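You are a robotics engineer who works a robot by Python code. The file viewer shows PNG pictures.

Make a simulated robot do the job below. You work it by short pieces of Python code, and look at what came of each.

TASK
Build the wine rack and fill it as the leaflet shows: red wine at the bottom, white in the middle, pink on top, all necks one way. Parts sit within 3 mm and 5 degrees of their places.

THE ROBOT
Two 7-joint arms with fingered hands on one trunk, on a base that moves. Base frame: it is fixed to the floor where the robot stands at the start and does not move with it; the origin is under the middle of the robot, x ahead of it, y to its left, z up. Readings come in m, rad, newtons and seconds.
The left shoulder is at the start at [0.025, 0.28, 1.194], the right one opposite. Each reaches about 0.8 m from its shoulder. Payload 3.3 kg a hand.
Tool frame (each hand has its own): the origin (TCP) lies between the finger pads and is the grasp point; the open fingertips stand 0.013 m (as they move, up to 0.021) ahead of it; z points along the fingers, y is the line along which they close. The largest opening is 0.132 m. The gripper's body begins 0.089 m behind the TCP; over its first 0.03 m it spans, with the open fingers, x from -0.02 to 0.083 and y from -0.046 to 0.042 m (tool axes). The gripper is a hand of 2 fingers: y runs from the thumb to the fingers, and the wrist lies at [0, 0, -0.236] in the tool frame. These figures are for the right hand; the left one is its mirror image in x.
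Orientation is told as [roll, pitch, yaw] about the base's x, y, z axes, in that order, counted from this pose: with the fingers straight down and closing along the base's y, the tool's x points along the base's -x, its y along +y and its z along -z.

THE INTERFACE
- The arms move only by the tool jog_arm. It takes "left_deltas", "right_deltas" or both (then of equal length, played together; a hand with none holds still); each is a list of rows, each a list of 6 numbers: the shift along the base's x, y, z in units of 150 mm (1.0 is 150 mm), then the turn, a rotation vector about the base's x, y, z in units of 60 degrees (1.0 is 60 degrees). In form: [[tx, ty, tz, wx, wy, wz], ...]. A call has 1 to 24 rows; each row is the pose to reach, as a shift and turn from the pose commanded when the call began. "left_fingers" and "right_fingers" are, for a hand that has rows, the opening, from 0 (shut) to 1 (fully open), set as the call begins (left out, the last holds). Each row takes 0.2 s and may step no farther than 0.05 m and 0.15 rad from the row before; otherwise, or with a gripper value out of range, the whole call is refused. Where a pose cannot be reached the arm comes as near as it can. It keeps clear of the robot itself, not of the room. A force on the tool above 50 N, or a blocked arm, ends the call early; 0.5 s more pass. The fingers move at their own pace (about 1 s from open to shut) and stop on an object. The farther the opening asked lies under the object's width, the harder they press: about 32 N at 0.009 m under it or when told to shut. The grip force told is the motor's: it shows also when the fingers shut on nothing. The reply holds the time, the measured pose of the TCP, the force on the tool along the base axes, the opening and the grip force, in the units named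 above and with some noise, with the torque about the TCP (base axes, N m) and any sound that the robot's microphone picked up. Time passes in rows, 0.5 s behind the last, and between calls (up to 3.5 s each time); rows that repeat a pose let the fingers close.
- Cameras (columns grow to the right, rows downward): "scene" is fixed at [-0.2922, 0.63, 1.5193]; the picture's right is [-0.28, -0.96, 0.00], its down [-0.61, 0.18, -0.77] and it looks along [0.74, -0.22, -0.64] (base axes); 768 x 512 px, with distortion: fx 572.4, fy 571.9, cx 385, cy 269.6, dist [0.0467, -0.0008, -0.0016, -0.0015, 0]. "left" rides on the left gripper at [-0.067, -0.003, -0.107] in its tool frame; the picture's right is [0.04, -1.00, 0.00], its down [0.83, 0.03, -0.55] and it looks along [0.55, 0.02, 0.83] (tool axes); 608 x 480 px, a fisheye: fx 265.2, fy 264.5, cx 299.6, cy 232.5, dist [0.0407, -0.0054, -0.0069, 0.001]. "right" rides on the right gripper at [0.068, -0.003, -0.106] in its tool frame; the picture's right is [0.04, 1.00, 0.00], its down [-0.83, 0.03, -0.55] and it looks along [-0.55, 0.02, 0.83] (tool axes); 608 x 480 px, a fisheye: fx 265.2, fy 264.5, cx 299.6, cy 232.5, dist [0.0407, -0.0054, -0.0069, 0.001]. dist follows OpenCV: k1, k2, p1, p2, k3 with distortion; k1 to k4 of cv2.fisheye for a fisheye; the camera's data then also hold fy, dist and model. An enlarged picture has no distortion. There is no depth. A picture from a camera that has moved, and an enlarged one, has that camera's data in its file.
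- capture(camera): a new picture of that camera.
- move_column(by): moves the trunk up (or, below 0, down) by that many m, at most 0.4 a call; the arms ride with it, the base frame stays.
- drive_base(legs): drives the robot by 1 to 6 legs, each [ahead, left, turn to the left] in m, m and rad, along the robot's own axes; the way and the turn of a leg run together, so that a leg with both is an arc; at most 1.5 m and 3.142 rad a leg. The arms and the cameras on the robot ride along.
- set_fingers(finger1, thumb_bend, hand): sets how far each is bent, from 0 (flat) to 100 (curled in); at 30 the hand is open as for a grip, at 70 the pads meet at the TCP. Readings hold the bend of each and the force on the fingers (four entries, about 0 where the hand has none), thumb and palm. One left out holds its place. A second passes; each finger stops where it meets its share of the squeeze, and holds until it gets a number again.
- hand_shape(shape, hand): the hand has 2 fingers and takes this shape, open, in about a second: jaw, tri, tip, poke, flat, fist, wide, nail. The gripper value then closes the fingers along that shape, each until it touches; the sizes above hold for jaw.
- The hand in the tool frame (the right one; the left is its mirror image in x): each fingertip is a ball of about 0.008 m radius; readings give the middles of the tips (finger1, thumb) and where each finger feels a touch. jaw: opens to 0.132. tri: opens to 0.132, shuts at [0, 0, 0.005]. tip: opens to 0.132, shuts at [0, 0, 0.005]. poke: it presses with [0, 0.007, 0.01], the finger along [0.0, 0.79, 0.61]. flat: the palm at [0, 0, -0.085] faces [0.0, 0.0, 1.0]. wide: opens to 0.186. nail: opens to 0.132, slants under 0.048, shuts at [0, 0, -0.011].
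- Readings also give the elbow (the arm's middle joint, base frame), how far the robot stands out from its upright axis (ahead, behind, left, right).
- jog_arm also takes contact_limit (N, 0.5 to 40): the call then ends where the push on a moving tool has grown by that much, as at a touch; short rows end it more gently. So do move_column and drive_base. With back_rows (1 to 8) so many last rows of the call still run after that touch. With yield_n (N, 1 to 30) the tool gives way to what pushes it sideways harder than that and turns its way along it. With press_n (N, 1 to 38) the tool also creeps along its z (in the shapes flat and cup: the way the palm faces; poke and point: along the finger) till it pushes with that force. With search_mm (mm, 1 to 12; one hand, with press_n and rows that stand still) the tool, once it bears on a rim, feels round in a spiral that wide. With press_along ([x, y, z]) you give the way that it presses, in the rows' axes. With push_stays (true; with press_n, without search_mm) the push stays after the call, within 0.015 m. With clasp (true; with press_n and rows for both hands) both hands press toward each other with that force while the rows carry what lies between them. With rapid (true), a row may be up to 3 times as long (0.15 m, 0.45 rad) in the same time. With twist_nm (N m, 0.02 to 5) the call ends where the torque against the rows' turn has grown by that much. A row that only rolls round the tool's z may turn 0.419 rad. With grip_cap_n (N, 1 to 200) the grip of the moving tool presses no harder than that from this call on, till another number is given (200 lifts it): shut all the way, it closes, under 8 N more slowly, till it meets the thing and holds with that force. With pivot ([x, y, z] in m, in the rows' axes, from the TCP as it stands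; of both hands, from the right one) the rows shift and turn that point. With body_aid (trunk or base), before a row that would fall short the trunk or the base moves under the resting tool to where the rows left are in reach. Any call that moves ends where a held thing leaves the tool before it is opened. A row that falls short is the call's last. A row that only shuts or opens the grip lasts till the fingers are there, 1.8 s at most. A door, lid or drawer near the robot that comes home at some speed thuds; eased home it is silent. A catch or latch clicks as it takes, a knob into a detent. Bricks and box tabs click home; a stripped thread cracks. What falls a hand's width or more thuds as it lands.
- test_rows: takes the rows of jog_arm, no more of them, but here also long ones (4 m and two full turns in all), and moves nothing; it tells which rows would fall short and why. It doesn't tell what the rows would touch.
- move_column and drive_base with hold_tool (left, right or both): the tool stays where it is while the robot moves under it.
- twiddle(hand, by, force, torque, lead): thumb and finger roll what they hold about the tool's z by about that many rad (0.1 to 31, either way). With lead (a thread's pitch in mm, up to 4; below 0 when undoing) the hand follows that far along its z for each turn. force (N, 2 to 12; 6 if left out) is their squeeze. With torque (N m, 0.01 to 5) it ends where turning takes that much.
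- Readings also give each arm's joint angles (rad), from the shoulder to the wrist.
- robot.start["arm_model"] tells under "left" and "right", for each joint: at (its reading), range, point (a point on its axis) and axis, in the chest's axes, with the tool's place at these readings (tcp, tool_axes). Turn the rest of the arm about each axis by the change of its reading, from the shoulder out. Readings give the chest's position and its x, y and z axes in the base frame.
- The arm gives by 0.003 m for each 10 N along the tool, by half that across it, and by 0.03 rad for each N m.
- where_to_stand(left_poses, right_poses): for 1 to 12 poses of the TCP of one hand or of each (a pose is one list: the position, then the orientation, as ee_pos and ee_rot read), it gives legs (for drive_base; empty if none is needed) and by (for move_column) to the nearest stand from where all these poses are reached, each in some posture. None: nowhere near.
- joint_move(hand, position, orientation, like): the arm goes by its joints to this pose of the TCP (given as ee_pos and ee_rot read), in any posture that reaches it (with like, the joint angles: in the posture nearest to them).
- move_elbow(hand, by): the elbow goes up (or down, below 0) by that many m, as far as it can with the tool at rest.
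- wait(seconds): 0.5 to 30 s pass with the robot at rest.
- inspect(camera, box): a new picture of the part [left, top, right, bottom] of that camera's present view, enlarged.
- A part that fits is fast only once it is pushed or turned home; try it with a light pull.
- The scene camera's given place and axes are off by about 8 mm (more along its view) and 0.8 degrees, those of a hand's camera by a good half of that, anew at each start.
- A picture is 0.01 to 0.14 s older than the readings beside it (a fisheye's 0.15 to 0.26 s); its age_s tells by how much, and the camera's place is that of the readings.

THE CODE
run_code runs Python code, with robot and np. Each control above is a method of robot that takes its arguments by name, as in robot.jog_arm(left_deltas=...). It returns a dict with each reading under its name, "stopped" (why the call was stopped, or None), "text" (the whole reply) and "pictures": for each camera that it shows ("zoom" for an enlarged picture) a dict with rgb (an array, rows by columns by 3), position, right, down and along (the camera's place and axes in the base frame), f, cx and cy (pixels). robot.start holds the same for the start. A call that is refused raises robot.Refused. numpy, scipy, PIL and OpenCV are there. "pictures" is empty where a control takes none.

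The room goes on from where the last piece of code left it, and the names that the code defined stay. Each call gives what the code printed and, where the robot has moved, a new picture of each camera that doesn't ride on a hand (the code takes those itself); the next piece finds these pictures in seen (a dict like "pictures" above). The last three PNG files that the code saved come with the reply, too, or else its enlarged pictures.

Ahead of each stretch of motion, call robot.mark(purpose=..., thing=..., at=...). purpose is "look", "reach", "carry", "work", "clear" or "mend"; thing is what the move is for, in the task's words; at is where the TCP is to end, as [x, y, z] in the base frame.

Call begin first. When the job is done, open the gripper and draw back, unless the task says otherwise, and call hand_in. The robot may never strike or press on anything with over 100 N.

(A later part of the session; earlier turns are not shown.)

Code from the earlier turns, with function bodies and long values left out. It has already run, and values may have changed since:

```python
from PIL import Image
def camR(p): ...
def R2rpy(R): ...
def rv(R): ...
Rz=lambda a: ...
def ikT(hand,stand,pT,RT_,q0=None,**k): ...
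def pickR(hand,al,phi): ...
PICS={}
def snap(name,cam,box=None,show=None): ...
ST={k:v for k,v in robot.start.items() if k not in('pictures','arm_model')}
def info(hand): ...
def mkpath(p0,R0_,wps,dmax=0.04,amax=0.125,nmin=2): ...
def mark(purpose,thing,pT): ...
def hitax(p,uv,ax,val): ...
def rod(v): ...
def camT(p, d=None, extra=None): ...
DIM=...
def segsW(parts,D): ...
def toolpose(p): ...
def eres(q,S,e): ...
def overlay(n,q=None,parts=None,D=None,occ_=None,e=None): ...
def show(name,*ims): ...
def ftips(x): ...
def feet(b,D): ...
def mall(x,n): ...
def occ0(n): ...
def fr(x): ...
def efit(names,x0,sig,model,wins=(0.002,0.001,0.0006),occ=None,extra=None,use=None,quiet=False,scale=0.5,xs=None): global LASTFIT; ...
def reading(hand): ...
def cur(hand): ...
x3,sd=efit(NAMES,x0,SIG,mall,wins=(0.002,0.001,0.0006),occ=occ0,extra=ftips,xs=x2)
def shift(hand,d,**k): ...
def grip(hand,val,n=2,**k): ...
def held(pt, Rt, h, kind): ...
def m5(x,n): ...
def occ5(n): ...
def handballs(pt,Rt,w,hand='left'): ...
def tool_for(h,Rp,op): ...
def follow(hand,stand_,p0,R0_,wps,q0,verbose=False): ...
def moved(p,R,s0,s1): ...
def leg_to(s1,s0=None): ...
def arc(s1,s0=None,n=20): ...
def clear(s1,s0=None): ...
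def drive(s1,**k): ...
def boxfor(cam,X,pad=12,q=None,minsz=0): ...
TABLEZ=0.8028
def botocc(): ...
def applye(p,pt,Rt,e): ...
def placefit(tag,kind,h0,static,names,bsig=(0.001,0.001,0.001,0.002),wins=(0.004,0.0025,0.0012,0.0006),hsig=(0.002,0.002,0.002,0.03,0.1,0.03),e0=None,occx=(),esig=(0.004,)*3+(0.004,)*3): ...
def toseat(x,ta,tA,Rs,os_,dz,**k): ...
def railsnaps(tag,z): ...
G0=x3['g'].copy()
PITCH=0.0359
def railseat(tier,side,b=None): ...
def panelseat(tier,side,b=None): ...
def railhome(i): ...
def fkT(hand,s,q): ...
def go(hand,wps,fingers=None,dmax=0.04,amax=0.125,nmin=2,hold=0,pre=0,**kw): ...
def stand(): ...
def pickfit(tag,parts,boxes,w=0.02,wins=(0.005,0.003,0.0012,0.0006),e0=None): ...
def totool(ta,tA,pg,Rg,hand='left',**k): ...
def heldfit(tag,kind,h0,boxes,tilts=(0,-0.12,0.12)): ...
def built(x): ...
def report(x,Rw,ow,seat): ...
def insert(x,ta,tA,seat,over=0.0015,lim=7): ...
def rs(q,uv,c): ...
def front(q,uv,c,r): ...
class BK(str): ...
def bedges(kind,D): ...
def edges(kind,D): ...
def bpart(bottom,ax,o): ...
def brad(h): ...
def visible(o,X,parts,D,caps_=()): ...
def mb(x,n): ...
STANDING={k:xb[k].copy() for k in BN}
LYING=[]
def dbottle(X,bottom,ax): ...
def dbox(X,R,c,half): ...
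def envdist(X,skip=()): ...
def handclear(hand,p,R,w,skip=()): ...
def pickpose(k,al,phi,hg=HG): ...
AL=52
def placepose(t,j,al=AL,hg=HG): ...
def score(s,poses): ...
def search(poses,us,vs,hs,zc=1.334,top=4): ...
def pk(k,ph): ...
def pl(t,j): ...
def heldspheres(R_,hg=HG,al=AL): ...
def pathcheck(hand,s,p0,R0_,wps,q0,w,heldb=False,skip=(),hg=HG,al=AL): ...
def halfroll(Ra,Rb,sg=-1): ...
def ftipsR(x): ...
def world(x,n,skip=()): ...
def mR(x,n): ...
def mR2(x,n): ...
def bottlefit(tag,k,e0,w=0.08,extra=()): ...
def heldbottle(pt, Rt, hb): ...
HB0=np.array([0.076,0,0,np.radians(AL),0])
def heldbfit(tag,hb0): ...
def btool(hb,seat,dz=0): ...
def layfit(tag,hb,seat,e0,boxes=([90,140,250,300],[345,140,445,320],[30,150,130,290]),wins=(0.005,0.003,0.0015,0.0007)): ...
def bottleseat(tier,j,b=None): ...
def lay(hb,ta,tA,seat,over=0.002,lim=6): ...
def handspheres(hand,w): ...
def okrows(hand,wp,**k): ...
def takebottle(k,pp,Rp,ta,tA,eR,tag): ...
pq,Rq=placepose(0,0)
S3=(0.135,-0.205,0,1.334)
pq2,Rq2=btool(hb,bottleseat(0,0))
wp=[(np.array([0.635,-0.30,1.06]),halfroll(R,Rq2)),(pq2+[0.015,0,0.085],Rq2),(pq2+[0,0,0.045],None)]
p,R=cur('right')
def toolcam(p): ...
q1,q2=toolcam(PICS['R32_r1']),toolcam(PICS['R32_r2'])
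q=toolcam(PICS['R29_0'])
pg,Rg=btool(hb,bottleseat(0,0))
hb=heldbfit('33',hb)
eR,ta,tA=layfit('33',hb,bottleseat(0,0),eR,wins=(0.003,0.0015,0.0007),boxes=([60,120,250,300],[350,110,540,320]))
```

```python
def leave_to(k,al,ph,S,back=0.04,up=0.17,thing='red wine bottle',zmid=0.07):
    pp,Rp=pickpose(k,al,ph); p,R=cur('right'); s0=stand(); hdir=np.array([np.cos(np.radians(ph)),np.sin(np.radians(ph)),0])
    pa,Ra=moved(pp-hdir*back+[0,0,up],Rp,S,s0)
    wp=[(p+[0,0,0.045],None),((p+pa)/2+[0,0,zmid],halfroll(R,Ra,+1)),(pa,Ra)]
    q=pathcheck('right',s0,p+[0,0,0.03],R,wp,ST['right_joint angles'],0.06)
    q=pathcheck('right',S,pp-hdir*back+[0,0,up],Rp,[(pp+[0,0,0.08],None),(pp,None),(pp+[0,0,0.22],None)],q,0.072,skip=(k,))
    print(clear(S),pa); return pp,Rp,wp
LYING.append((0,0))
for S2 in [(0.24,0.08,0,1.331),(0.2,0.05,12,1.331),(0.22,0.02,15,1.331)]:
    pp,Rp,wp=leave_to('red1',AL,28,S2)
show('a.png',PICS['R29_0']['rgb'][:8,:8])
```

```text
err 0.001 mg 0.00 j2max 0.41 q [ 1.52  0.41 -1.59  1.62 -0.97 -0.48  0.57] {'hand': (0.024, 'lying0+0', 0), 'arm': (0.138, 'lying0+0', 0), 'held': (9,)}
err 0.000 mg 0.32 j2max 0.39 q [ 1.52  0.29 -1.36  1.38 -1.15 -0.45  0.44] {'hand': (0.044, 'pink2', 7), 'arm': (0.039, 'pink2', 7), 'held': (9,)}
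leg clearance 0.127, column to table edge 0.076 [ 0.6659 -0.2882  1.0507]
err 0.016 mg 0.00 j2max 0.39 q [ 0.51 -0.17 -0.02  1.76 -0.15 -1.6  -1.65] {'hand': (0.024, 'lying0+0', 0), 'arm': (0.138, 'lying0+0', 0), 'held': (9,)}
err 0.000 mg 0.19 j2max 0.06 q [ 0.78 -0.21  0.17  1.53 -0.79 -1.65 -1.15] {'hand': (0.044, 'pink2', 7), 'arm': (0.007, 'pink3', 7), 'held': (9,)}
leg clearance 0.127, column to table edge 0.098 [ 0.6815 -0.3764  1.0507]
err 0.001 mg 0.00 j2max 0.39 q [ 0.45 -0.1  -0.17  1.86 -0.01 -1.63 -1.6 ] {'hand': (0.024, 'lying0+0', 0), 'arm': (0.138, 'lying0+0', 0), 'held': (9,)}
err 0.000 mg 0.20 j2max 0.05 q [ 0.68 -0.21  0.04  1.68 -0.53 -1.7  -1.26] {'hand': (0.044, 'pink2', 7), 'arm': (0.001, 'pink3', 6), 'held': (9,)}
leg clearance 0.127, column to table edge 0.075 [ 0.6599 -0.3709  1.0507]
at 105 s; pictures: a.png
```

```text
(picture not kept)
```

```python
def pathscore(hand,s,p0,R0_,wps,q0):
    q=np.array(q0,float); worst=9; we=0
    for p,R in mkpath(p0,R0_,wps):
        q,err,mg,pts=ikT(hand,s,p,R,q,iters=11); worst=min(worst,mg); we=max(we,err)
        if we>0.004: return -1,q
    return (worst if q[2]<-0.9 else -0.5),q
def steeper(R,f):
    w=np.cross(R[:,2],[0,0,-1.]); a=np.arcsin(np.linalg.norm(w)); return rod(w/np.linalg.norm(w)*a*f)@R
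def best_roll(s,p0,R0_,head,tail,sg,q0,zmid,dus=(0,0.04),dvs=(0,-0.04),fs=(0,0.25,0.5)):
    a=head[-1][0] if head else p0; b=tail[0][0]; out=[]
    for f in fs:
        for du in dus:
            for dv in dvs:
                m=(a+b)/2+[du,dv,0]; m[2]=zmid; wp=list(head)+[(m,steeper(halfroll(R0_,tail[0][1],sg),f))]+list(tail)
                sc,q=pathscore('right',s,p0,R0_,wp,q0); out.append((min(sc,0.3)-0.1*f-abs(du)-abs(dv),round(sc,2),f,du,dv,wp))
    out.sort(key=lambda o:-o[0]); print('roll',[o[1:5] for o in out[:3]]); return out[0][-1]
def leave_to(k,al,ph,S,back=0.04,up=0.17,rise=0.045):
    pp,Rp=pickpose(k,al,ph); p,R=cur('right'); s0=stand(); hdir=np.array([np.cos(np.radians(ph)),np.sin(np.radians(ph)),0])
    pa,Ra=moved(pp-hdir*back+[0,0,up],Rp,S,s0)
    wp=best_roll(s0,p,R,[(p+[0,0,rise],None)],[(pa,Ra)],+1,ST['right_joint angles'],max(p[2]+rise+0.05,(p[2]+rise+pa[2])/2+0.02))
    q=pathcheck('right',s0,p+[0,0,0.03],R,wp,ST['right_joint angles'],0.06)
    q=pathcheck('right',S,pp-hdir*back+[0,0,up],Rp,[(pp+[0,0,0.08],None),(pp,None),(pp+[0,0,0.22],None)],q,0.072,skip=(k,))
    print(clear(S),pa); return pp,Rp,wp
S2=(0.23,0.07,3,1.331)
pp,Rp,wp=leave_to('red1',AL,28,S2)
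okrows('right',wp); print('ok')
show('a.png',PICS['R29_0']['rgb'][:8,:8])
```

```text
roll [(np.float64(0.27), 0, 0.04, -0.04), (np.float64(0.22), 0, 0.04, 0), (np.float64(0.2), 0, 0, -0.04)]
err 0.000 mg 0.31 j2max 0.59 q [ 1.4   0.44 -1.4   1.61 -1.09 -0.57  0.51] {'hand': (0.023, 'lying0+0', 0), 'arm': (0.137, 'lying0+0', 0), 'held': (9,)}
err 0.000 mg 0.29 j2max 0.42 q [ 1.49  0.32 -1.31  1.39 -1.18 -0.49  0.44] {'hand': (0.044, 'pink2', 7), 'arm': (0.039, 'pink2', 7), 'held': (9,)}
leg clearance 0.127, column to table edge 0.081 [ 0.6711 -0.3066  1.0507]
ok
at 105 s; pictures: scene, a.png
```

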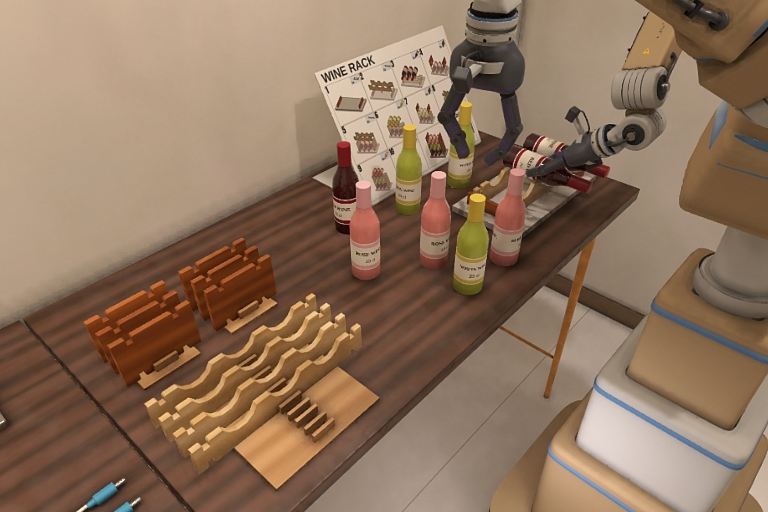

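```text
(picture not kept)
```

```python
mark('clear','red wine bottle',wp[-1][0])
go('right',wp,fingers=0.059/0.132,pre=1,dmax=0.03,amax=0.135)
snap('S34_0','scene',[490,115,630,225],'a.png')
mark('reach','red wine bottle',pp)
drive(S2); info('right')
def armclear(hand):
    q=np.array(ST[hand+'_joint angles']); _,_,pts=fkT(hand,stand(),q); X=np.vstack([np.linspace(pts[1],pts[3],6),np.linspace(pts[3],pts[5],6)]); rr=np.r_[[0.09]*6,np.linspace(0.09,0.06,6)]
    return min((round(float((d-rr).min()),3),k) for k,d in envdist(X).items())
def otherbox(k):
    c=np.r_[STANDING[k],TABLEZ]; return boxfor('right',[c+[0.03*np.cos(a),0.03*np.sin(a),h] for a in np.linspace(0,6.28,12) for h in(0.02,0.195)],pad=4)
eR,ta,tA=bottlefit('35','red1',np.array([0,0,0,-0.002,0.004,0.001]),w=0.06)
show('b.png',overlay('R35_1'),overlay('R35_2'))
```

```text
right t 111.7 T [ 0.6705 -0.3071  1.051 ] rpy [ -0.13 -37.79  25.5 ] w 0.059 grip 0.1 F [-0.4  0.5 -0.1] M [0.   0.02 0.  ] stopped: None
   q [1.204, 0.396, -1.117, 1.597, -1.243, -0.705, 0.4] elbow [ 0.42 -0.57  1.24] stand (0.1304, -0.202, 0.35, 1.3327)
leg clearance 0.127, column to table edge 0.081
drove to (0.2367, 0.072, 2.7, 1.3333) t 114.1 None
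right t 114.1 T [ 0.7773 -0.0037  1.0492] rpy [ -0.09 -37.62  27.85] w 0.059 grip 0.0 F [-0.6 -0.8  0.1] M [0.03 0.04 0.  ] stopped: None
   q [1.208, 0.391, -1.117, 1.592, -1.246, -0.71, 0.408] elbow [ 0.54 -0.28  1.24] stand (0.2367, 0.072, 2.7, 1.3333)
R35_1 204/205 0.40 | R35_2 75/75 0.68
e [ 0.0021  0.0005 -0.0004 -0.0032  0.0013  0.0033] bottle moved [0.0002 0.0003]
at 114 s; pictures: scene, a.png, b.png
```

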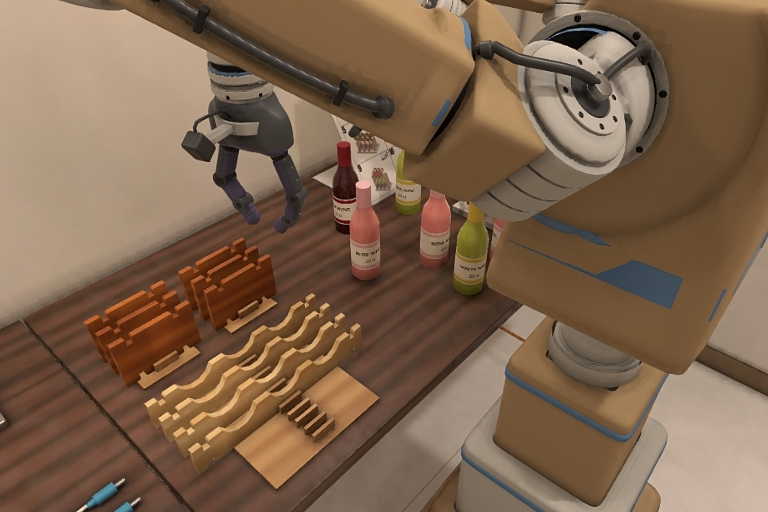

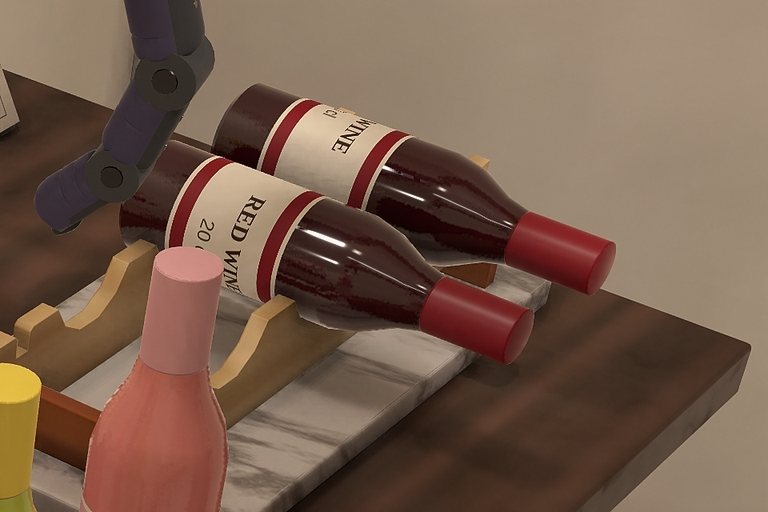

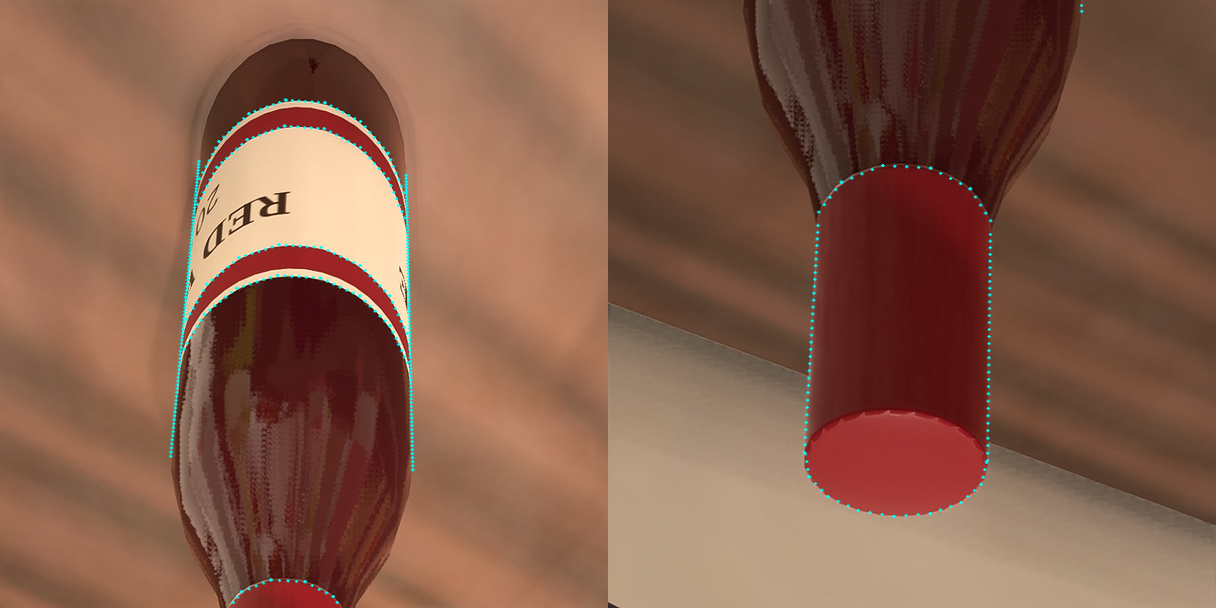

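```python
def approach(k,pp,Rp,ta,tA,eR,tag,w=0.074):
    p,R=cur('right'); dp=p-ta; dR=tA.T@R; h=Rp[:,2]*[1,1,0]; h/=np.linalg.norm(h)
    wp=[(pp-h*0.012+[0,0,0.11]+dp,Rp@dR),(pp-h*0.002+[0,0,0.045]+dp,None)]
    okrows('right',wp+[(pp+dp,None)])
    go('right',wp,fingers=w/0.132,dmax=0.028)
    eR,ta,tA=bottlefit(tag,k,eR,w=w); print('off mm',((pp-ta)*1000).round(1),'arm',armclear('right'))
    if armclear('right')[0]<0.055: raise Exception('arm close')
    return eR,ta,tA
eR,ta,tA=approach('red1',pp,Rp,ta,tA,eR,'36')
eR=takebottle('red1',pp,Rp,ta,tA,eR,'37')
pq,Rq=placepose(0,1); mark('carry','red wine bottle',pq)
p,R=cur('right')
wp=[(p+[0,0,0.1],None),(p+[-0.005,0,0.19],None),(p+[-0.045,-0.015,0.225],None)]
okrows('right',wp); go('right',wp,dmax=0.03)
hb=heldbfit('38',HB0)
def plan_lay(S3,hb,t,j,pre=0.045):
    p,R=moved(*cur('right'),stand(),S3); pq2,Rq2=btool(hb,bottleseat(t,j)); print(p)
    wp=best_roll(S3,p,R,[],[(pq2+[0.015,0,pre+0.04],Rq2),(pq2+[0,0,pre],None)],-1,ST['right_joint angles'],max(p[2]-0.04,pq2[2]+pre+0.06))
    q=pathcheck('right',S3,p,R,wp,ST['right_joint angles'],0.05,True); print(clear(S3)); return wp,pq2
S3=(0.135,-0.125,0,1.333)
wp,pq2=plan_lay(S3,hb,0,1)
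show('a.png',overlay('R38_1')[::2,::2])
```

```text
right t 116.4 T [0.8131 0.0071 0.9235] rpy [ -0.51 -37.99  28.07] w 0.0736 grip 0.1 F [ 0.7  0.2 -0.2] M [ 0.01 -0.03  0.  ] stopped: None
   q [1.035, 0.291, -1.309, 1.182, -0.654, -0.611, -0.084] elbow [ 0.52 -0.25  1.19] stand (0.2365, 0.0717, 2.7, 1.3325)
R36_1 186/186 0.29 | R36_2 69/69 0.25
e [ 0.0006  0.0013 -0.0003 -0.0029  0.0028  0.0034] bottle moved [0.0001 0.    ]
off mm [  1.   -1.  -45.5] arm (0.07, 'pink2')
right t 117.6 T [0.8142 0.0045 0.8787] rpy [  0.2  -38.16  28.2 ] w 0.0736 grip 0.1 F [-0.8  0.7  0. ] M [-0.01  0.03 -0.02] stopped: None
   q [0.977, 0.244, -1.367, 1.021, -0.504, -0.503, -0.192] elbow [ 0.51 -0.24  1.17] stand (0.2365, 0.0717, 2.7, 1.3325)
R37_1 177/178 0.22 | R37_2 23/23 0.23
e [ 0.0027 -0.0011 -0.0002 -0.0025  0.0038  0.006 ] bottle moved [0. 0.]
off mm (tool axes) [2.5 0.7 2.7] [0.1, 0.0, 0.1, 0.0, 0.1, 0.0]
Traceback (most recent call last):
  File "code80", line 11, in <module>
    eR=takebottle('red1',pp,Rp,ta,tA,eR,'37')
  File "code73", line 5, in takebottle
    if np.abs(pp-ta).max()>0.003 or max(ST['right_finger forces'])>1: raise Exception('check the grasp pose')
                                                                      ^^^^^^^^^^^^^^^^^^^^^^^^^^^^^^^^^^^^^^^
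Exception: check the grasp pose
at 118 s; pictures: scene, 471_zoom.png, 479_zoom.png, 480_zoom.png
```

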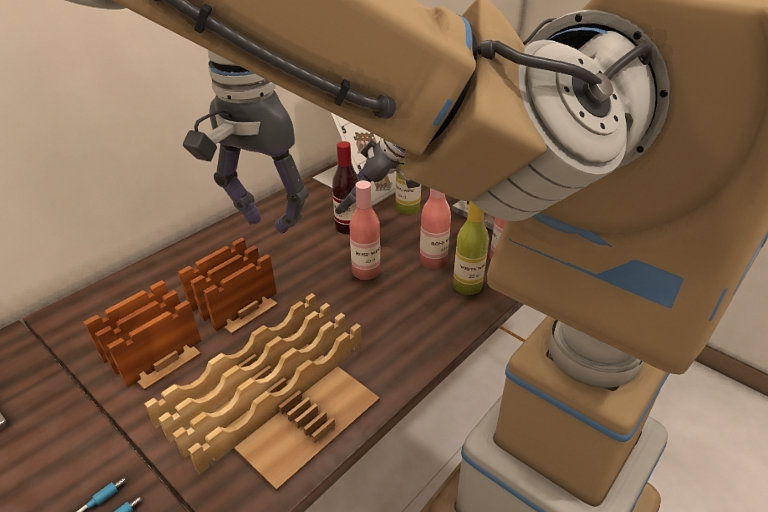

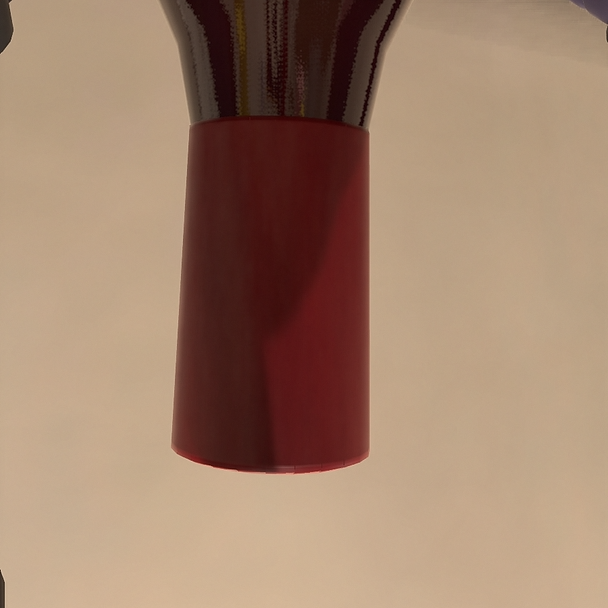

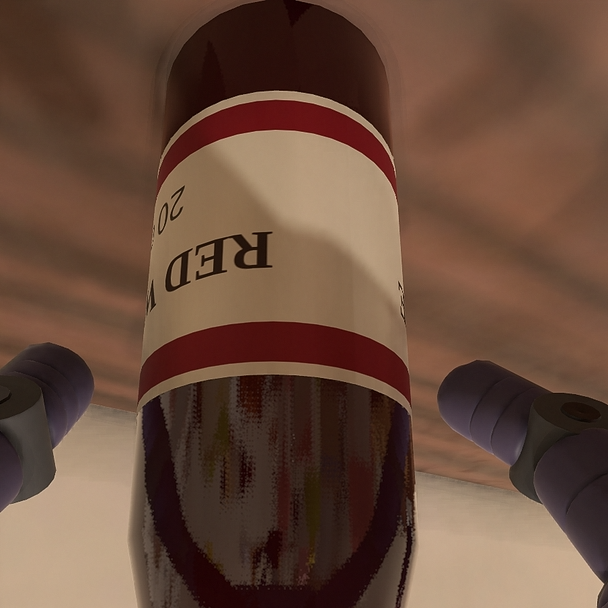

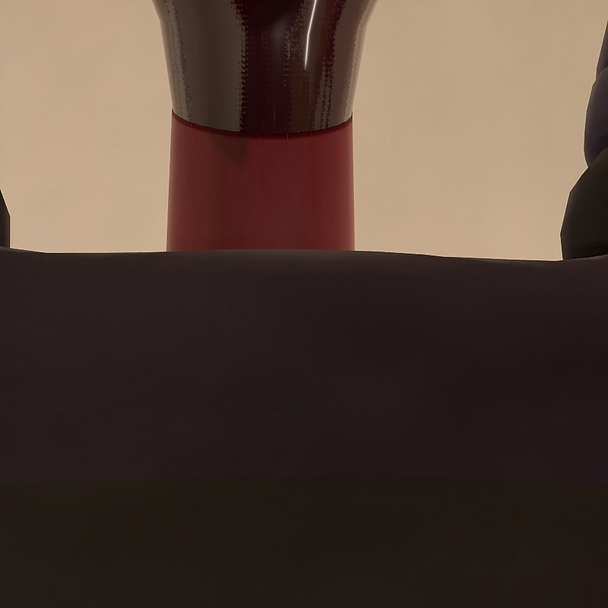

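```python
def takebottle(k,pp,Rp,ta,tA,eR,tag):
    totool(ta,tA,pp,Rp,hand='right',dmax=0.016)
    eR,ta,tA=bottlefit(tag,k,eR,w=0.07); print('off mm',((pp-ta)*1000).round(1),ST['right_finger forces'])
    if np.linalg.norm((pp-ta)[:2])>0.0035 or abs((pp-ta)[2])>0.006 or max(ST['right_finger forces'])>1: raise Exception('check the grasp pose')
    grip('right',0)
    if not 0.044<ST['right_width']<0.053: raise Exception('odd width')
    del STANDING[k]; return eR
def tiny(): Image.new('RGB',(4,4)).save('z.png')
tiny()
grip('right',0); del STANDING['red1']
pq,Rq=placepose(0,1); mark('carry','red wine bottle',pq)
p,R=cur('right')
wp=[(p+[0,0,0.1],None),(p+[-0.005,0,0.19],None),(p+[-0.045,-0.015,0.225],None)]
okrows('right',wp); go('right',wp,dmax=0.03)
hb=heldbfit('38',HB0+[0.003,0,0,0,0])
def plan_lay(S3,hb,t,j,pre=0.045):
    p,R=moved(*cur('right'),stand(),S3); pq2,Rq2=btool(hb,bottleseat(t,j)); print(p)
    wp=best_roll(S3,p,R,[],[(pq2+[0.015,0,pre+0.04],Rq2),(pq2+[0,0,pre],None)],-1,ST['right_joint angles'],max(p[2]-0.04,pq2[2]+pre+0.06))
    q=pathcheck('right',S3,p,R,wp,ST['right_joint angles'],0.05,True); print(clear(S3)); return wp,pq2
S3=(0.135,-0.125,0,1.333)
wp,pq2=plan_lay(S3,hb,0,1)
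```

```text
right t 119.1 T [0.8146 0.0042 0.8784] rpy [  0.19 -38.18  28.1 ] w 0.0481 grip 32.7 F [ 0.1 -0.2  0.5] M [ 0.   -0.04 -0.01] stopped: None
   q [0.977, 0.246, -1.367, 1.021, -0.503, -0.504, -0.192] elbow [ 0.51 -0.24  1.18] stand (0.2366, 0.0716, 2.7, 1.3325)
   >> right_touch: [[-0.0005, 0.0281, 0.0049], [-0.0004, -0.0264, 0.0051]]
   fingers [29.4, 0.0, 0.0, 0.0, 30.2, 0.0] [[0.0, 0.0329, 0.0045], [0.0, -0.0307, 0.0042]]
right t 121.7 T [ 0.7683 -0.0121  1.1032] rpy [  0.22 -38.22  28.12] w 0.048 grip 32.0 F [ 0.3 -0.7 -3.6] M [-0.04  0.01 -0.01] stopped: None
   q [1.356, 0.417, -1.127, 1.684, -1.391, -0.604, 0.593] elbow [ 0.55 -0.29  1.28] stand (0.2365, 0.0717, 2.7, 1.332)
   >> right_touch: [[0.0, 0.0291, 0.0047], [0.0004, -0.0267, 0.0044]]
R38_1 131/133 0.41 | R38_2 84/85 0.65 | R38_3 12/29 1.62
in hand: height 0.0771 off -0.0012 0.0019 angle 50.19 side 0.46
[ 0.6622 -0.2338  1.1042]
roll [(np.float64(0.11), 0, 0, 0), (np.float64(0.11), 0.25, 0, 0), (np.float64(0.12), 0, 0.04, 0)]
err 0.000 mg 0.17 j2max 0.45 q [ 1.39  0.13 -2.16  1.81 -1.17 -1.21 -1.37] {'hand': (0.031, 'lying0+0', 24), 'arm': (0.129, 'pink3', 24), 'held': (0.025, 'rail2', 24)}
leg clearance 0.183, column to table edge 0.075
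at 122 s; pictures: scene
```

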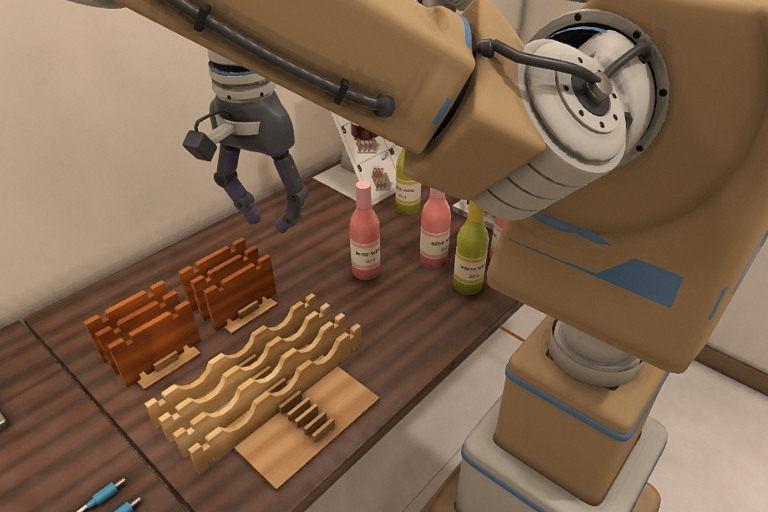

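```python
def inl():
    x,model,cam,Es,_=LASTFIT; return sum((np.abs(eres(cam(x,n),segsW(*model(x,n)),e))<1).sum() for n,e in Es.items())/sum(e['ntot'] for e in Es.values())
def heldbfit(tag,hb0):
    names=[]
    for i,b in enumerate([[225,50,385,210],[215,170,395,350],[240,300,370,405]]): n='R%s_%d'%(tag,i+1); snap(n,'right',b); names.append(n)
    pl=PICS[names[0]]; pt,Rt=toolpose(pl); o=camT(pl)['position']; best=None
    for dh in (0,0.0025,-0.0025):
        x,sd=efit(names,dict(hb=hb0+[dh,0,0,0,0]),dict(hb=[0.004,0.003,0.003,0.08,0.05]),lambda x,n:([bpart(*heldbottle(pt,Rt,x['hb']),o)],DIM),wins=(0.004,0.003,0.0015,0.0007),occ=lambda n:handballs(pt,Rt,0.048),quiet=True)
        sc=inl()
        if best is None or sc>best[0]: best=(sc,x['hb'],LASTFIT)
        if sc>0.93: break
    hb=best[1]; globals()['LASTFIT']=best[2]; print('in hand (inliers %.2f): height %.4f off %.4f %.4f angle %.2f side %.2f'%(best[0],hb[0],hb[1],hb[2],np.degrees(hb[3]),np.degrees(hb[4]))); return hb
hb=heldbfit('38',hb)
S3=(0.12,-0.125,0,1.333)
wp,pq2=plan_lay(S3,hb,0,1)
drive(S3)
okrows('right',wp+[(pq2,None)])
go('right',wp,dmax=0.03,amax=0.13)
hb=heldbfit('39',hb); eR,ta,tA=layfit('39',hb,bottleseat(0,1),np.array([0,0,0,-0.002,0.003,0.002]),boxes=([150,140,260,320],[350,130,500,300],[460,130,570,300]))
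show('a.png',overlay('R39_r1'),overlay('R39_r2'))
```

```text
in hand (inliers 0.91): height 0.0747 off 0.0017 0.0017 angle 52.09 side 0.38
[ 0.6472 -0.2338  1.1042]
roll [(np.float64(0.11), 0, 0, 0), (np.float64(0.11), 0.25, 0, 0), (np.float64(0.12), 0, 0.04, 0)]
err 0.000 mg 0.17 j2max 0.45 q [ 1.37  0.19 -2.16  1.76 -0.93 -1.24 -1.63] {'hand': (0.029, 'lying0+0', 24), 'arm': (0.127, 'pink3', 24), 'held': (0.024, 'rail2', 24)}
leg clearance 0.192, column to table edge 0.075
leg clearance 0.192, column to table edge 0.075
drove to (0.1168, -0.1246, 0.47, 1.3323) t 124.2 None
right t 130.6 T [ 0.5838 -0.2712  0.9289] rpy [  0.04  51.94 179.36] w 0.0478 grip 32.2 F [ 1.1  0.2 -3.1] M [ 0.05  0.03 -0.01] stopped: None
   q [1.426, 0.098, -2.278, 1.766, -1.031, -1.18, -1.389] elbow [ 0.43 -0.41  1.27] stand (0.1169, -0.1244, 0.47, 1.3355)
   >> right_touch: [[0.0005, 0.0294, 0.0049], [0.0, -0.0265, 0.0046]]
in hand (inliers 0.92): height 0.0746 off 0.0014 0.0018 angle 51.69 side 0.36
R39_r1 139/139 0.50 | R39_r2 49/55 0.54 | R39_r3 47/53 0.83
e [-0.0008 -0.002  -0.0005 -0.0015  0.0043  0.0013] offset mm [  1.2  -2.7 -48. ] axis deg [0.   0.37 0.2 ]
at 131 s; pictures: scene, a.png
```

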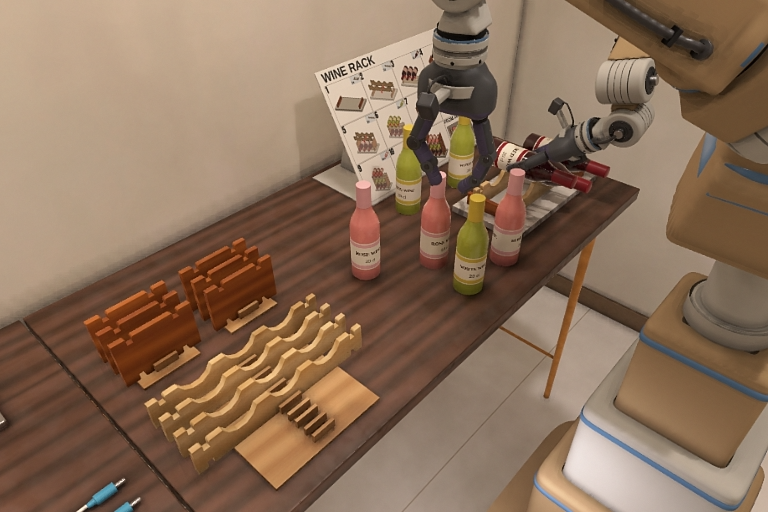

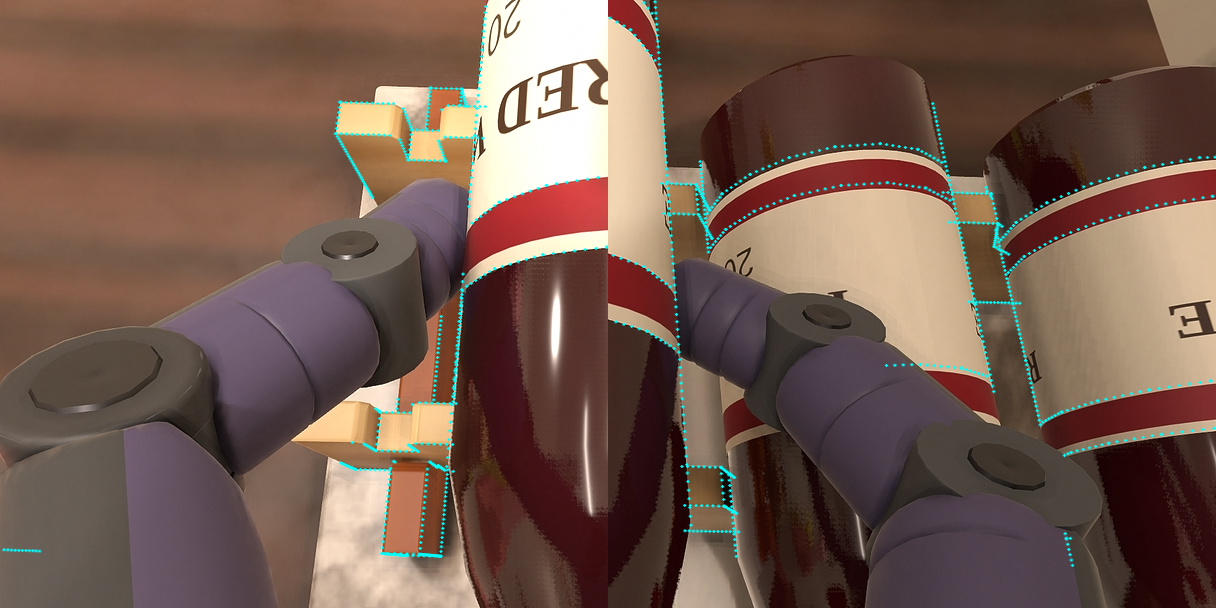

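```python
def scenebottle(tag,b0,a0,occ_=(),others=True,name=None):
    b0=np.array(b0); n='S%s_b'%tag; snap(n,'scene',boxfor('scene',[b0+[0,0,0.03],b0-[0,0,0.03],b0+a0*0.195+[0,0,0.02],b0+a0*0.195-[0,0,0.02]],pad=6)); o=camT(PICS[n])['position']
    best=None
    for du in (0,0.0025,-0.0025):
        x,sd=efit([n],dict(d=np.array([du,0,0])),dict(d=[0.004,0.0004,0.002]),lambda x,n:([bpart(b0+x['d'],a0,o)]+(world({},n) if others else []),DIM),wins=(0.003,0.0015,0.0008),occ=lambda n:list(occ_),use=[0],quiet=True); sc=inl()
        if best is None or sc>best[0]: best=(sc,x['d'],LASTFIT)
    globals()['LASTFIT']=best[2]; print('scene sees it off by mm',(best[1]*1000).round(1),'inliers %.2f'%best[0]); return best[1]
b,a=heldbottle(ta,tA,hb)
d=scenebottle('39',b,a,handballs(ta,tA,0.05)+handballs(*cur('left'),0.02))
show('a.png',overlay('S39_b'))
```

```text
scene sees it off by mm [0.1 0.1 0.3] inliers 0.80
at 131 s; pictures: a.png
```

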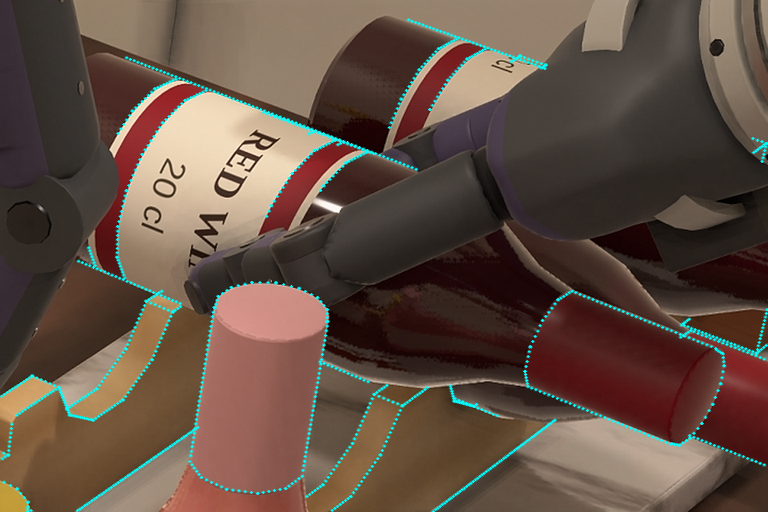

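```python
lay(hb,ta-[0.0005,0,0],tA,bottleseat(0,1))
hb=heldbfit('40',hb); eR,ta,tA=layfit('40',hb,bottleseat(0,1),eR,wins=(0.003,0.0015,0.0007),boxes=([130,120,260,320],[350,110,500,300],[460,110,570,300]))
d=scenebottle('40',*bottleseat(0,1),handballs(ta,tA,0.05)+handballs(*cur('left'),0.02))
snap('R40_0','right',show='a.png')
```

```text
right t 133.8 T [ 0.5847 -0.2708  0.8816] rpy [ -0.03  51.56 179.7 ] w 0.0478 grip 31.7 F [-0.1  2.2 -2.6] M [-0.08  0.01 -0.02] stopped: stopped in row 12 (right hand): the force on the tool changed by as much as was asked; the commanded pose now lies on the row's line, as far along as the tool got
   q [1.349, 0.108, -2.391, 1.653, -0.646, -1.185, -1.684] elbow [ 0.42 -0.41  1.24] stand (0.1169, -0.1244, 0.47, 1.3312)
   >> right_touch: [[0.0, 0.0295, 0.0055], [0.0008, -0.0259, 0.0041]]
left above seat mm: 0.6 [34.7, 0.0, 0.1, 0.1, 31.3, 0.0]
in hand (inliers 0.94): height 0.0746 off 0.0014 0.0017 angle 51.36 side 0.38
R40_r1 141/148 0.39 | R40_r2 48/56 0.61 | R40_r3 15/21 0.10
e [ 0.0003 -0.0012 -0.0019 -0.0024  0.0011  0.0001] offset mm [ 1.4 -0.2  0.5] axis deg [ 0.    0.28 -0.14]
scene sees it off by mm [-1.5  0.3  0. ] inliers 0.71
at 134 s; pictures: scene, a.png
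```

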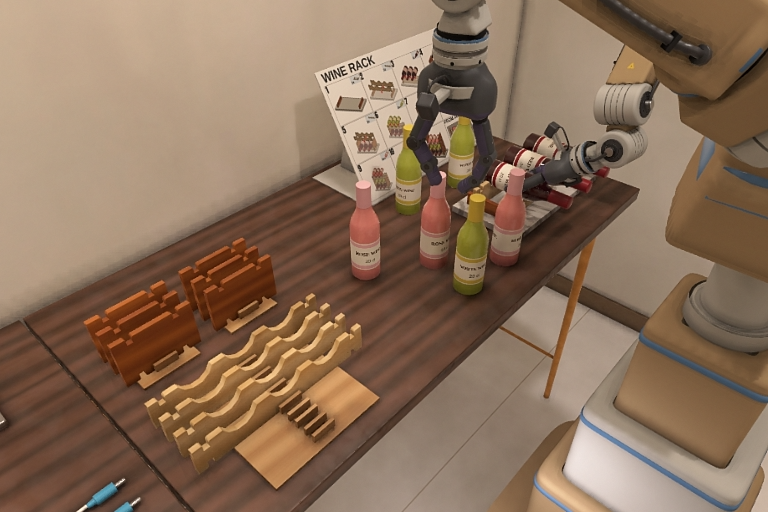

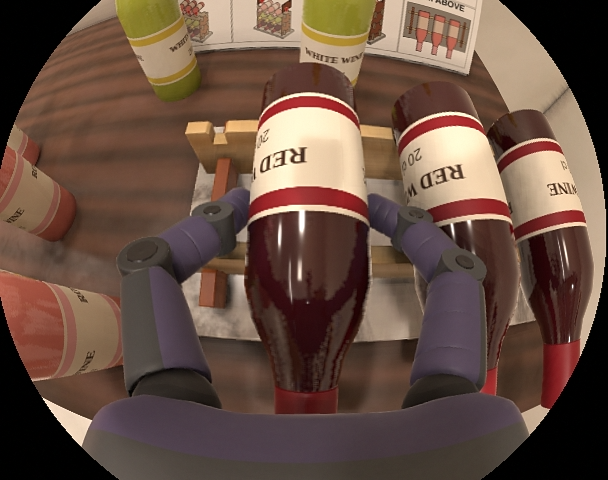

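```python
LYING.append((0,1))
def park_right(z=1.17):
    p,R=cur('right'); s0=stand(); pa=np.array([s0[0],s0[1],0])+Rz(s0[2])@[0.44,-0.24,z]; Ra=pickR('right',62,s0[2]+20)
    wp=best_roll(s0,p,R,[(p+[0,0,0.045],None)],[(pa,Ra)],+1,ST['right_joint angles'],(p[2]+0.045+z)/2+0.01,dus=(0,0.04,0.08))
    pathcheck('right',s0,p+[0,0,0.03],R,wp,ST['right_joint angles'],0.06); okrows('right',wp); return wp
wp=park_right()
PN=x3['pn'].copy()
def panelhome(j,i): R=rod([0,0,G0[3]]); return R,np.r_[PN[2*j:2*j+2],G0[2]]+R@[i*PITCH,0,0]
HP=np.array([0,0,0.088-0.009,0,0,0])
qL=np.array([1.5,0.7,-2.0,1.5,-0.9,0,-0.3])
def scoreL(s,poses):
    m=9
    for p,R,q0 in poses:
        q,err,mg,_=ikT('left',s,p,R,q0,iters=25)
        if err>0.001: return -err
        m=min(m,mg,q[3]-0.45,1.3-q[1])
    return m
def searchL(poses,us,vs,hs,zc=1.333,top=5):
    out=[]
    for u in us:
        for v in vs:
            for h in hs:
                s=(u,v,h,zc); c=clear(s,(u,v,h+1e-3,zc)).split()
                if float(c[2][:-1])<0.045 or float(c[-1])<0.035: continue
                out.append((round(scoreL(s,poses),2),u,v,h))
    out.sort(reverse=True); return [(float(a),float(b),float(c),int(d)) for a,b,c,d in out[:top]]
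for j,i in((1,0),(1,2),(0,0),(0,2)):
    pg,Rg=tool_for(HP,*panelhome(j,i)); print('pick',j,i,pg,searchL([(pg,Rg,qL),(pg+[-0.03,0,0.22],Rg,qL)],(0.2,0.23,0.26),(0,0.06,0.12,0.18,0.24),(-45,-30,-15)))
for side in(1,-1):
    pg,Rg=tool_for(HP,*panelseat(0,side)); print('place',side,pg,np.degrees(R2rpy(Rg)),searchL([(pg,Rg,qL),(pg+[0,0,0.2],Rg,qL)],(0.1,0.15,0.2,0.24),(-0.36,-0.3,-0.24,-0.18,-0.12),(-70,-57,-45,-30)))
```

```text
roll [(np.float64(0.1), 0, 0.08, 0), (np.float64(0.1), 0, 0.08, -0.04), (np.float64(0.05), 0, 0.04, -0.04)]
err 0.000 mg 0.09 j2max 0.79 q [ 2.2   0.79 -1.9   2.12 -1.17  0.01  1.  ] {'hand': (0.023, 'lying0+1', 0), 'arm': (0.128, 'pink3', 0), 'held': (9,)}
pick 1 0 [0.759  0.3129 0.8914] [(0.24, 0.26, 0.24, -15), (0.22, 0.26, 0.18, -15), (0.22, 0.23, 0.24, -15), (0.21, 0.23, 0.18, -15), (0.19, 0.26, 0.12, -15)]
pick 1 2 [0.8308 0.3134 0.8914] [(0.17, 0.26, 0.12, -15), (0.16, 0.26, 0.06, -15), (0.16, 0.23, 0.24, -30), (0.13, 0.23, 0.18, -30), (0.13, 0.2, 0.18, -30)]
pick 0 0 [0.758  0.4723 0.8914] [(0.17, 0.2, 0.24, -15), (0.16, 0.26, 0.24, -15), (0.16, 0.23, 0.24, -15), (0.13, 0.2, 0.18, -15), (0.12, 0.23, 0.18, -15)]
pick 0 2 [0.8298 0.4727 0.8914] [(0.17, 0.26, 0.24, -15), (0.13, 0.26, 0.18, -15), (0.09, 0.26, 0.12, -15), (0.06, 0.2, 0.24, -30), (0.04, 0.23, 0.24, -30)]
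place 1 [ 0.6035 -0.2168  0.9331] [ 0.      0.     -0.1432] [(0.32, 0.24, -0.12, -30), (0.31, 0.24, -0.18, -30), (0.31, 0.2, -0.12, -30), (0.3, 0.2, -0.18, -30), (0.29, 0.15, -0.12, -30)]
place -1 [ 0.6029 -0.486   0.9331] [ 0.      0.     -0.1432] [(0.3, 0.24, -0.3, -45), (0.29, 0.15, -0.36, -30), (0.28, 0.24, -0.24, -45), (0.28, 0.2, -0.24, -45), (0.28, 0.2, -0.3, -45)]
at 134 s; pictures: scene
```

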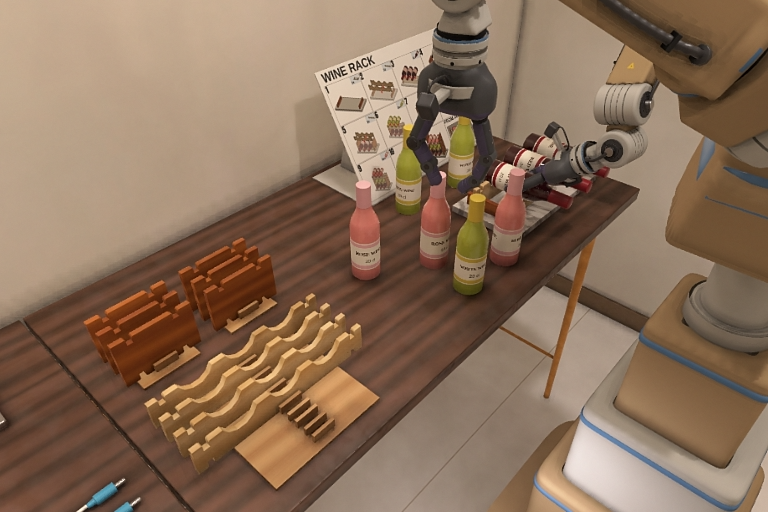

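```python
mark('clear','red wine bottle',wp[-1][0])
go('right',wp,fingers=0.059/0.132,pre=1,dmax=0.035,amax=0.135)
snap('S41_0','scene',[460,110,630,235],'a.png')
PANELS=[(j,i) for j in(0,1) for i in range(3)]
pg,Rg=tool_for(HP,*panelhome(1,0))
mark('reach','side panel',pg)
drive((0.25,0.16,-15)); info('left')
wp=[(pg+[-0.01,0,0.09],Rg),(pg+[0,0,0.035],None)]
okrows('left',wp+[(pg,None)])
go('left',wp,fingers=0.0165/0.132,dmax=0.035)
PBOX=[[240,30,400,190],[240,130,400,290],[330,100,480,250]]
e,(ta,tA)=pickfit('42',[('panel',*panelhome(*ji)) for ji in PANELS],PBOX,e0=np.array([0,0,0,-0.001,0.002,0.002]))
print('off',(pg-ta)*1000,np.degrees(rv(Rg@tA.T)))
show('b.png',overlay('L42_1'),overlay('L42_2'))
```

```text
right t 141.5 T [ 0.5572 -0.3636  1.1671] rpy [  0.1  -27.91  20.29] w 0.0599 grip 0.1 F [ 0.7  0.5 -0.2] M [0.03 0.03 0.03] stopped: None
   q [2.086, 0.82, -1.759, 2.135, -1.267, -0.012, 0.988] elbow [ 0.34 -0.59  1.43] stand (0.1169, -0.1244, 0.47, 1.3306)
leg clearance 0.190, column to table edge 0.045
drove to (0.2538, 0.1657, -15.23, 1.3308) t 144.0 None
left t 144.0 T [0.6455 0.3581 1.1353] rpy [ 0.12 -0.14 90.31] w 0.0215 grip 0.1 F [0.3 0.9 0.4] M [-0.04 -0.02 -0.02] stopped: None
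   q [2.295, 0.724, -2.072, 2.147, -1.293, 0.44, 0.049] elbow [0.57 0.55 1.48] stand (0.2538, 0.1657, -15.23, 1.3308)
left t 147.0 T [0.7604 0.3143 0.928 ] rpy [ 0.09 -0.21 90.27] w 0.0187 grip 0.0 F [ 0.3  1.5 -0.5] M [ 0.01 -0.03  0.  ] stopped: None
   q [1.646, 0.403, -2.189, 1.319, -1.009, 0.201, -0.347] elbow [0.64 0.45 1.33] stand (0.2536, 0.1654, -15.23, 1.3292)
L42_1 358/379 0.31 | L42_2 159/183 0.33 | L42_3 242/270 0.22
e [-0.0016 -0.0009  0.0003 -0.0022  0.0002  0.0002]
off [  0.6722  -1.4123 -36.8917] [-0.1175 -0.0377  0.0809]
at 147 s; pictures: scene, a.png, b.png
```

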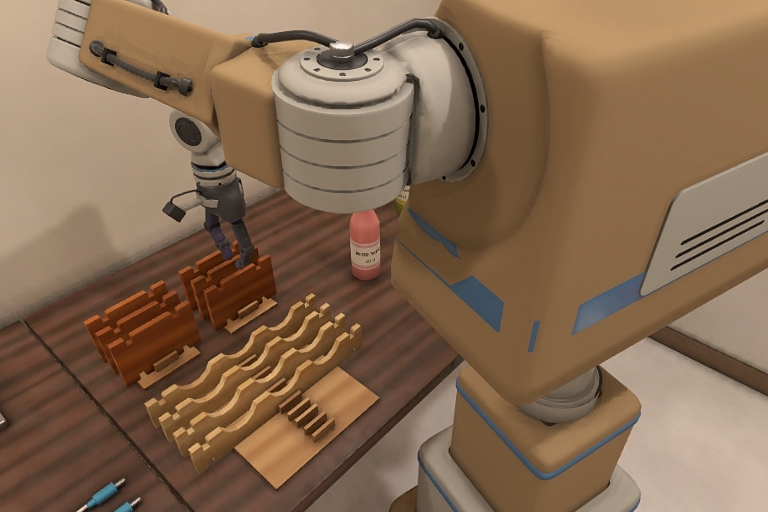

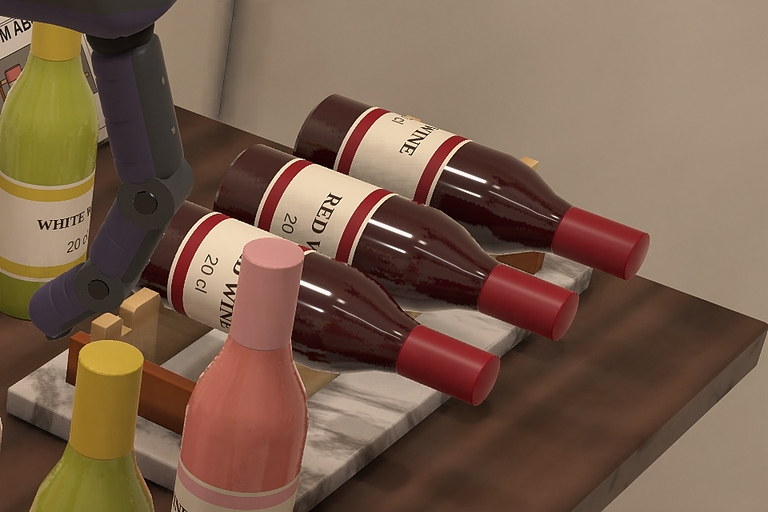

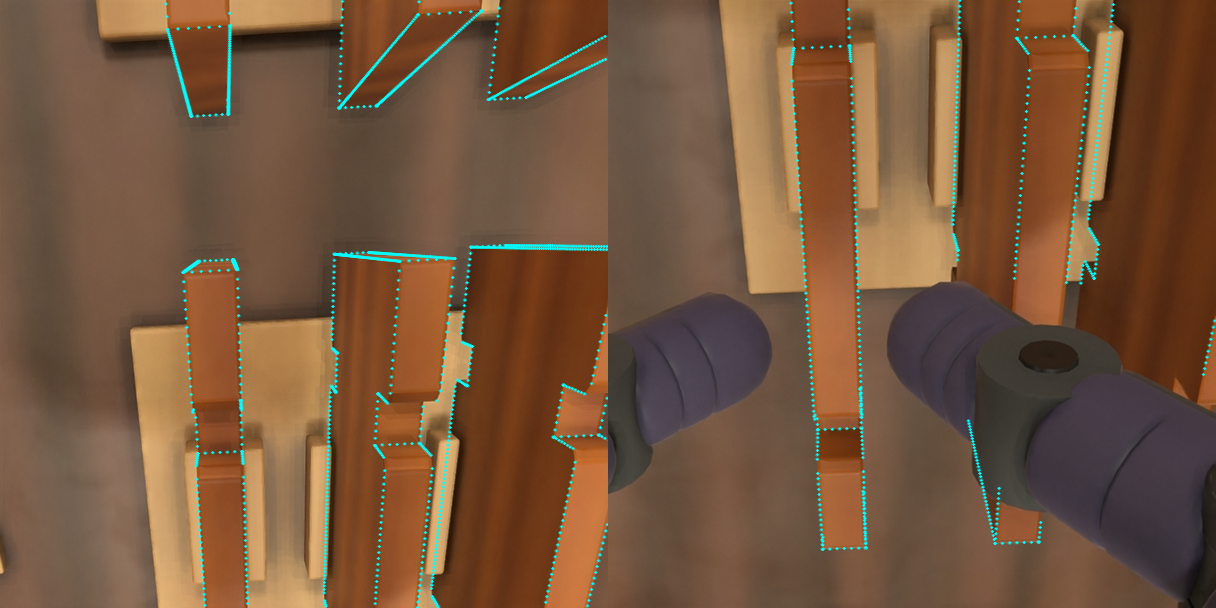

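```python
HP=np.array([0,0,0.0875-0.0085,0,0,0]); pg,Rg=tool_for(HP,*panelhome(1,0))
totool(ta,tA,pg+[-0.0013,0,0],Rg,dmax=0.008,contact_limit=3)
e,(ta,tA)=pickfit('43',[('panel',*panelhome(*ji)) for ji in PANELS],PBOX,e0=e,wins=(0.003,0.0012,0.0006))
print('off',(pg-ta)*1000,ST['left_finger forces'])
if np.abs(pg-ta).max()<0.003:
    grip('left',0,grip_cap_n=14)
snap('L44','left',show='a.png')
SP=(0.21,-0.15,-32,1.331)
pgs,Rgs=tool_for(HP,*panelseat(0,1)); p,R=cur('left')
pc_,Rc_=moved([pgs[0],pgs[1],1.11],Rgs,SP,stand()); print(pc_)
wp=[(p+[0,0,0.03],None),(p+[-0.002,0,0.105],None),(pc_,Rc_)]
okrows('left',wp); print('ok')
```

```text
left t 149.0 T [0.76   0.314  0.8918] rpy [-0.08  0.01 90.38] w 0.0187 grip 0.0 F [0.1 0.8 0.8] M [0.   0.   0.01] stopped: None
   q [1.552, 0.374, -2.204, 1.23, -0.946, 0.176, -0.377] elbow [0.64 0.44 1.31] stand (0.2536, 0.1654, -15.23, 1.3292)
L43_1 265/271 0.33 | L43_2 151/157 0.30 | L43_3 184/191 0.23
e [-0.003  -0.0007 -0.0009 -0.0021 -0.0002  0.0011]
off [ 1.0678 -0.5023 -1.736 ] [0.0, 0.0, 0.0, 0.1, 0.0, 0.0]
left t 150.3 T [0.76   0.3141 0.8916] rpy [-0.11  0.03 90.41] w 0.007 grip 14.0 F [0.5 0.3 0.8] M [-0.02  0.01  0.01] stopped: None
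   q [1.552, 0.374, -2.204, 1.232, -0.944, 0.175, -0.375] elbow [0.64 0.44 1.31] stand (0.2536, 0.1654, -15.23, 1.3292)
   >> left_touch: [[-0.0002, 0.0051, 0.0045], [0.0001, -0.0033, 0.0041]]
   fingers [11.8, 0.0, 0.0, 0.0, 11.8, 0.0] [[-0.0002, 0.01, 0.0035], [0.0001, -0.0096, 0.0043]]
[0.6497 0.215  1.1082]
ok
at 150 s; pictures: scene, a.png
```

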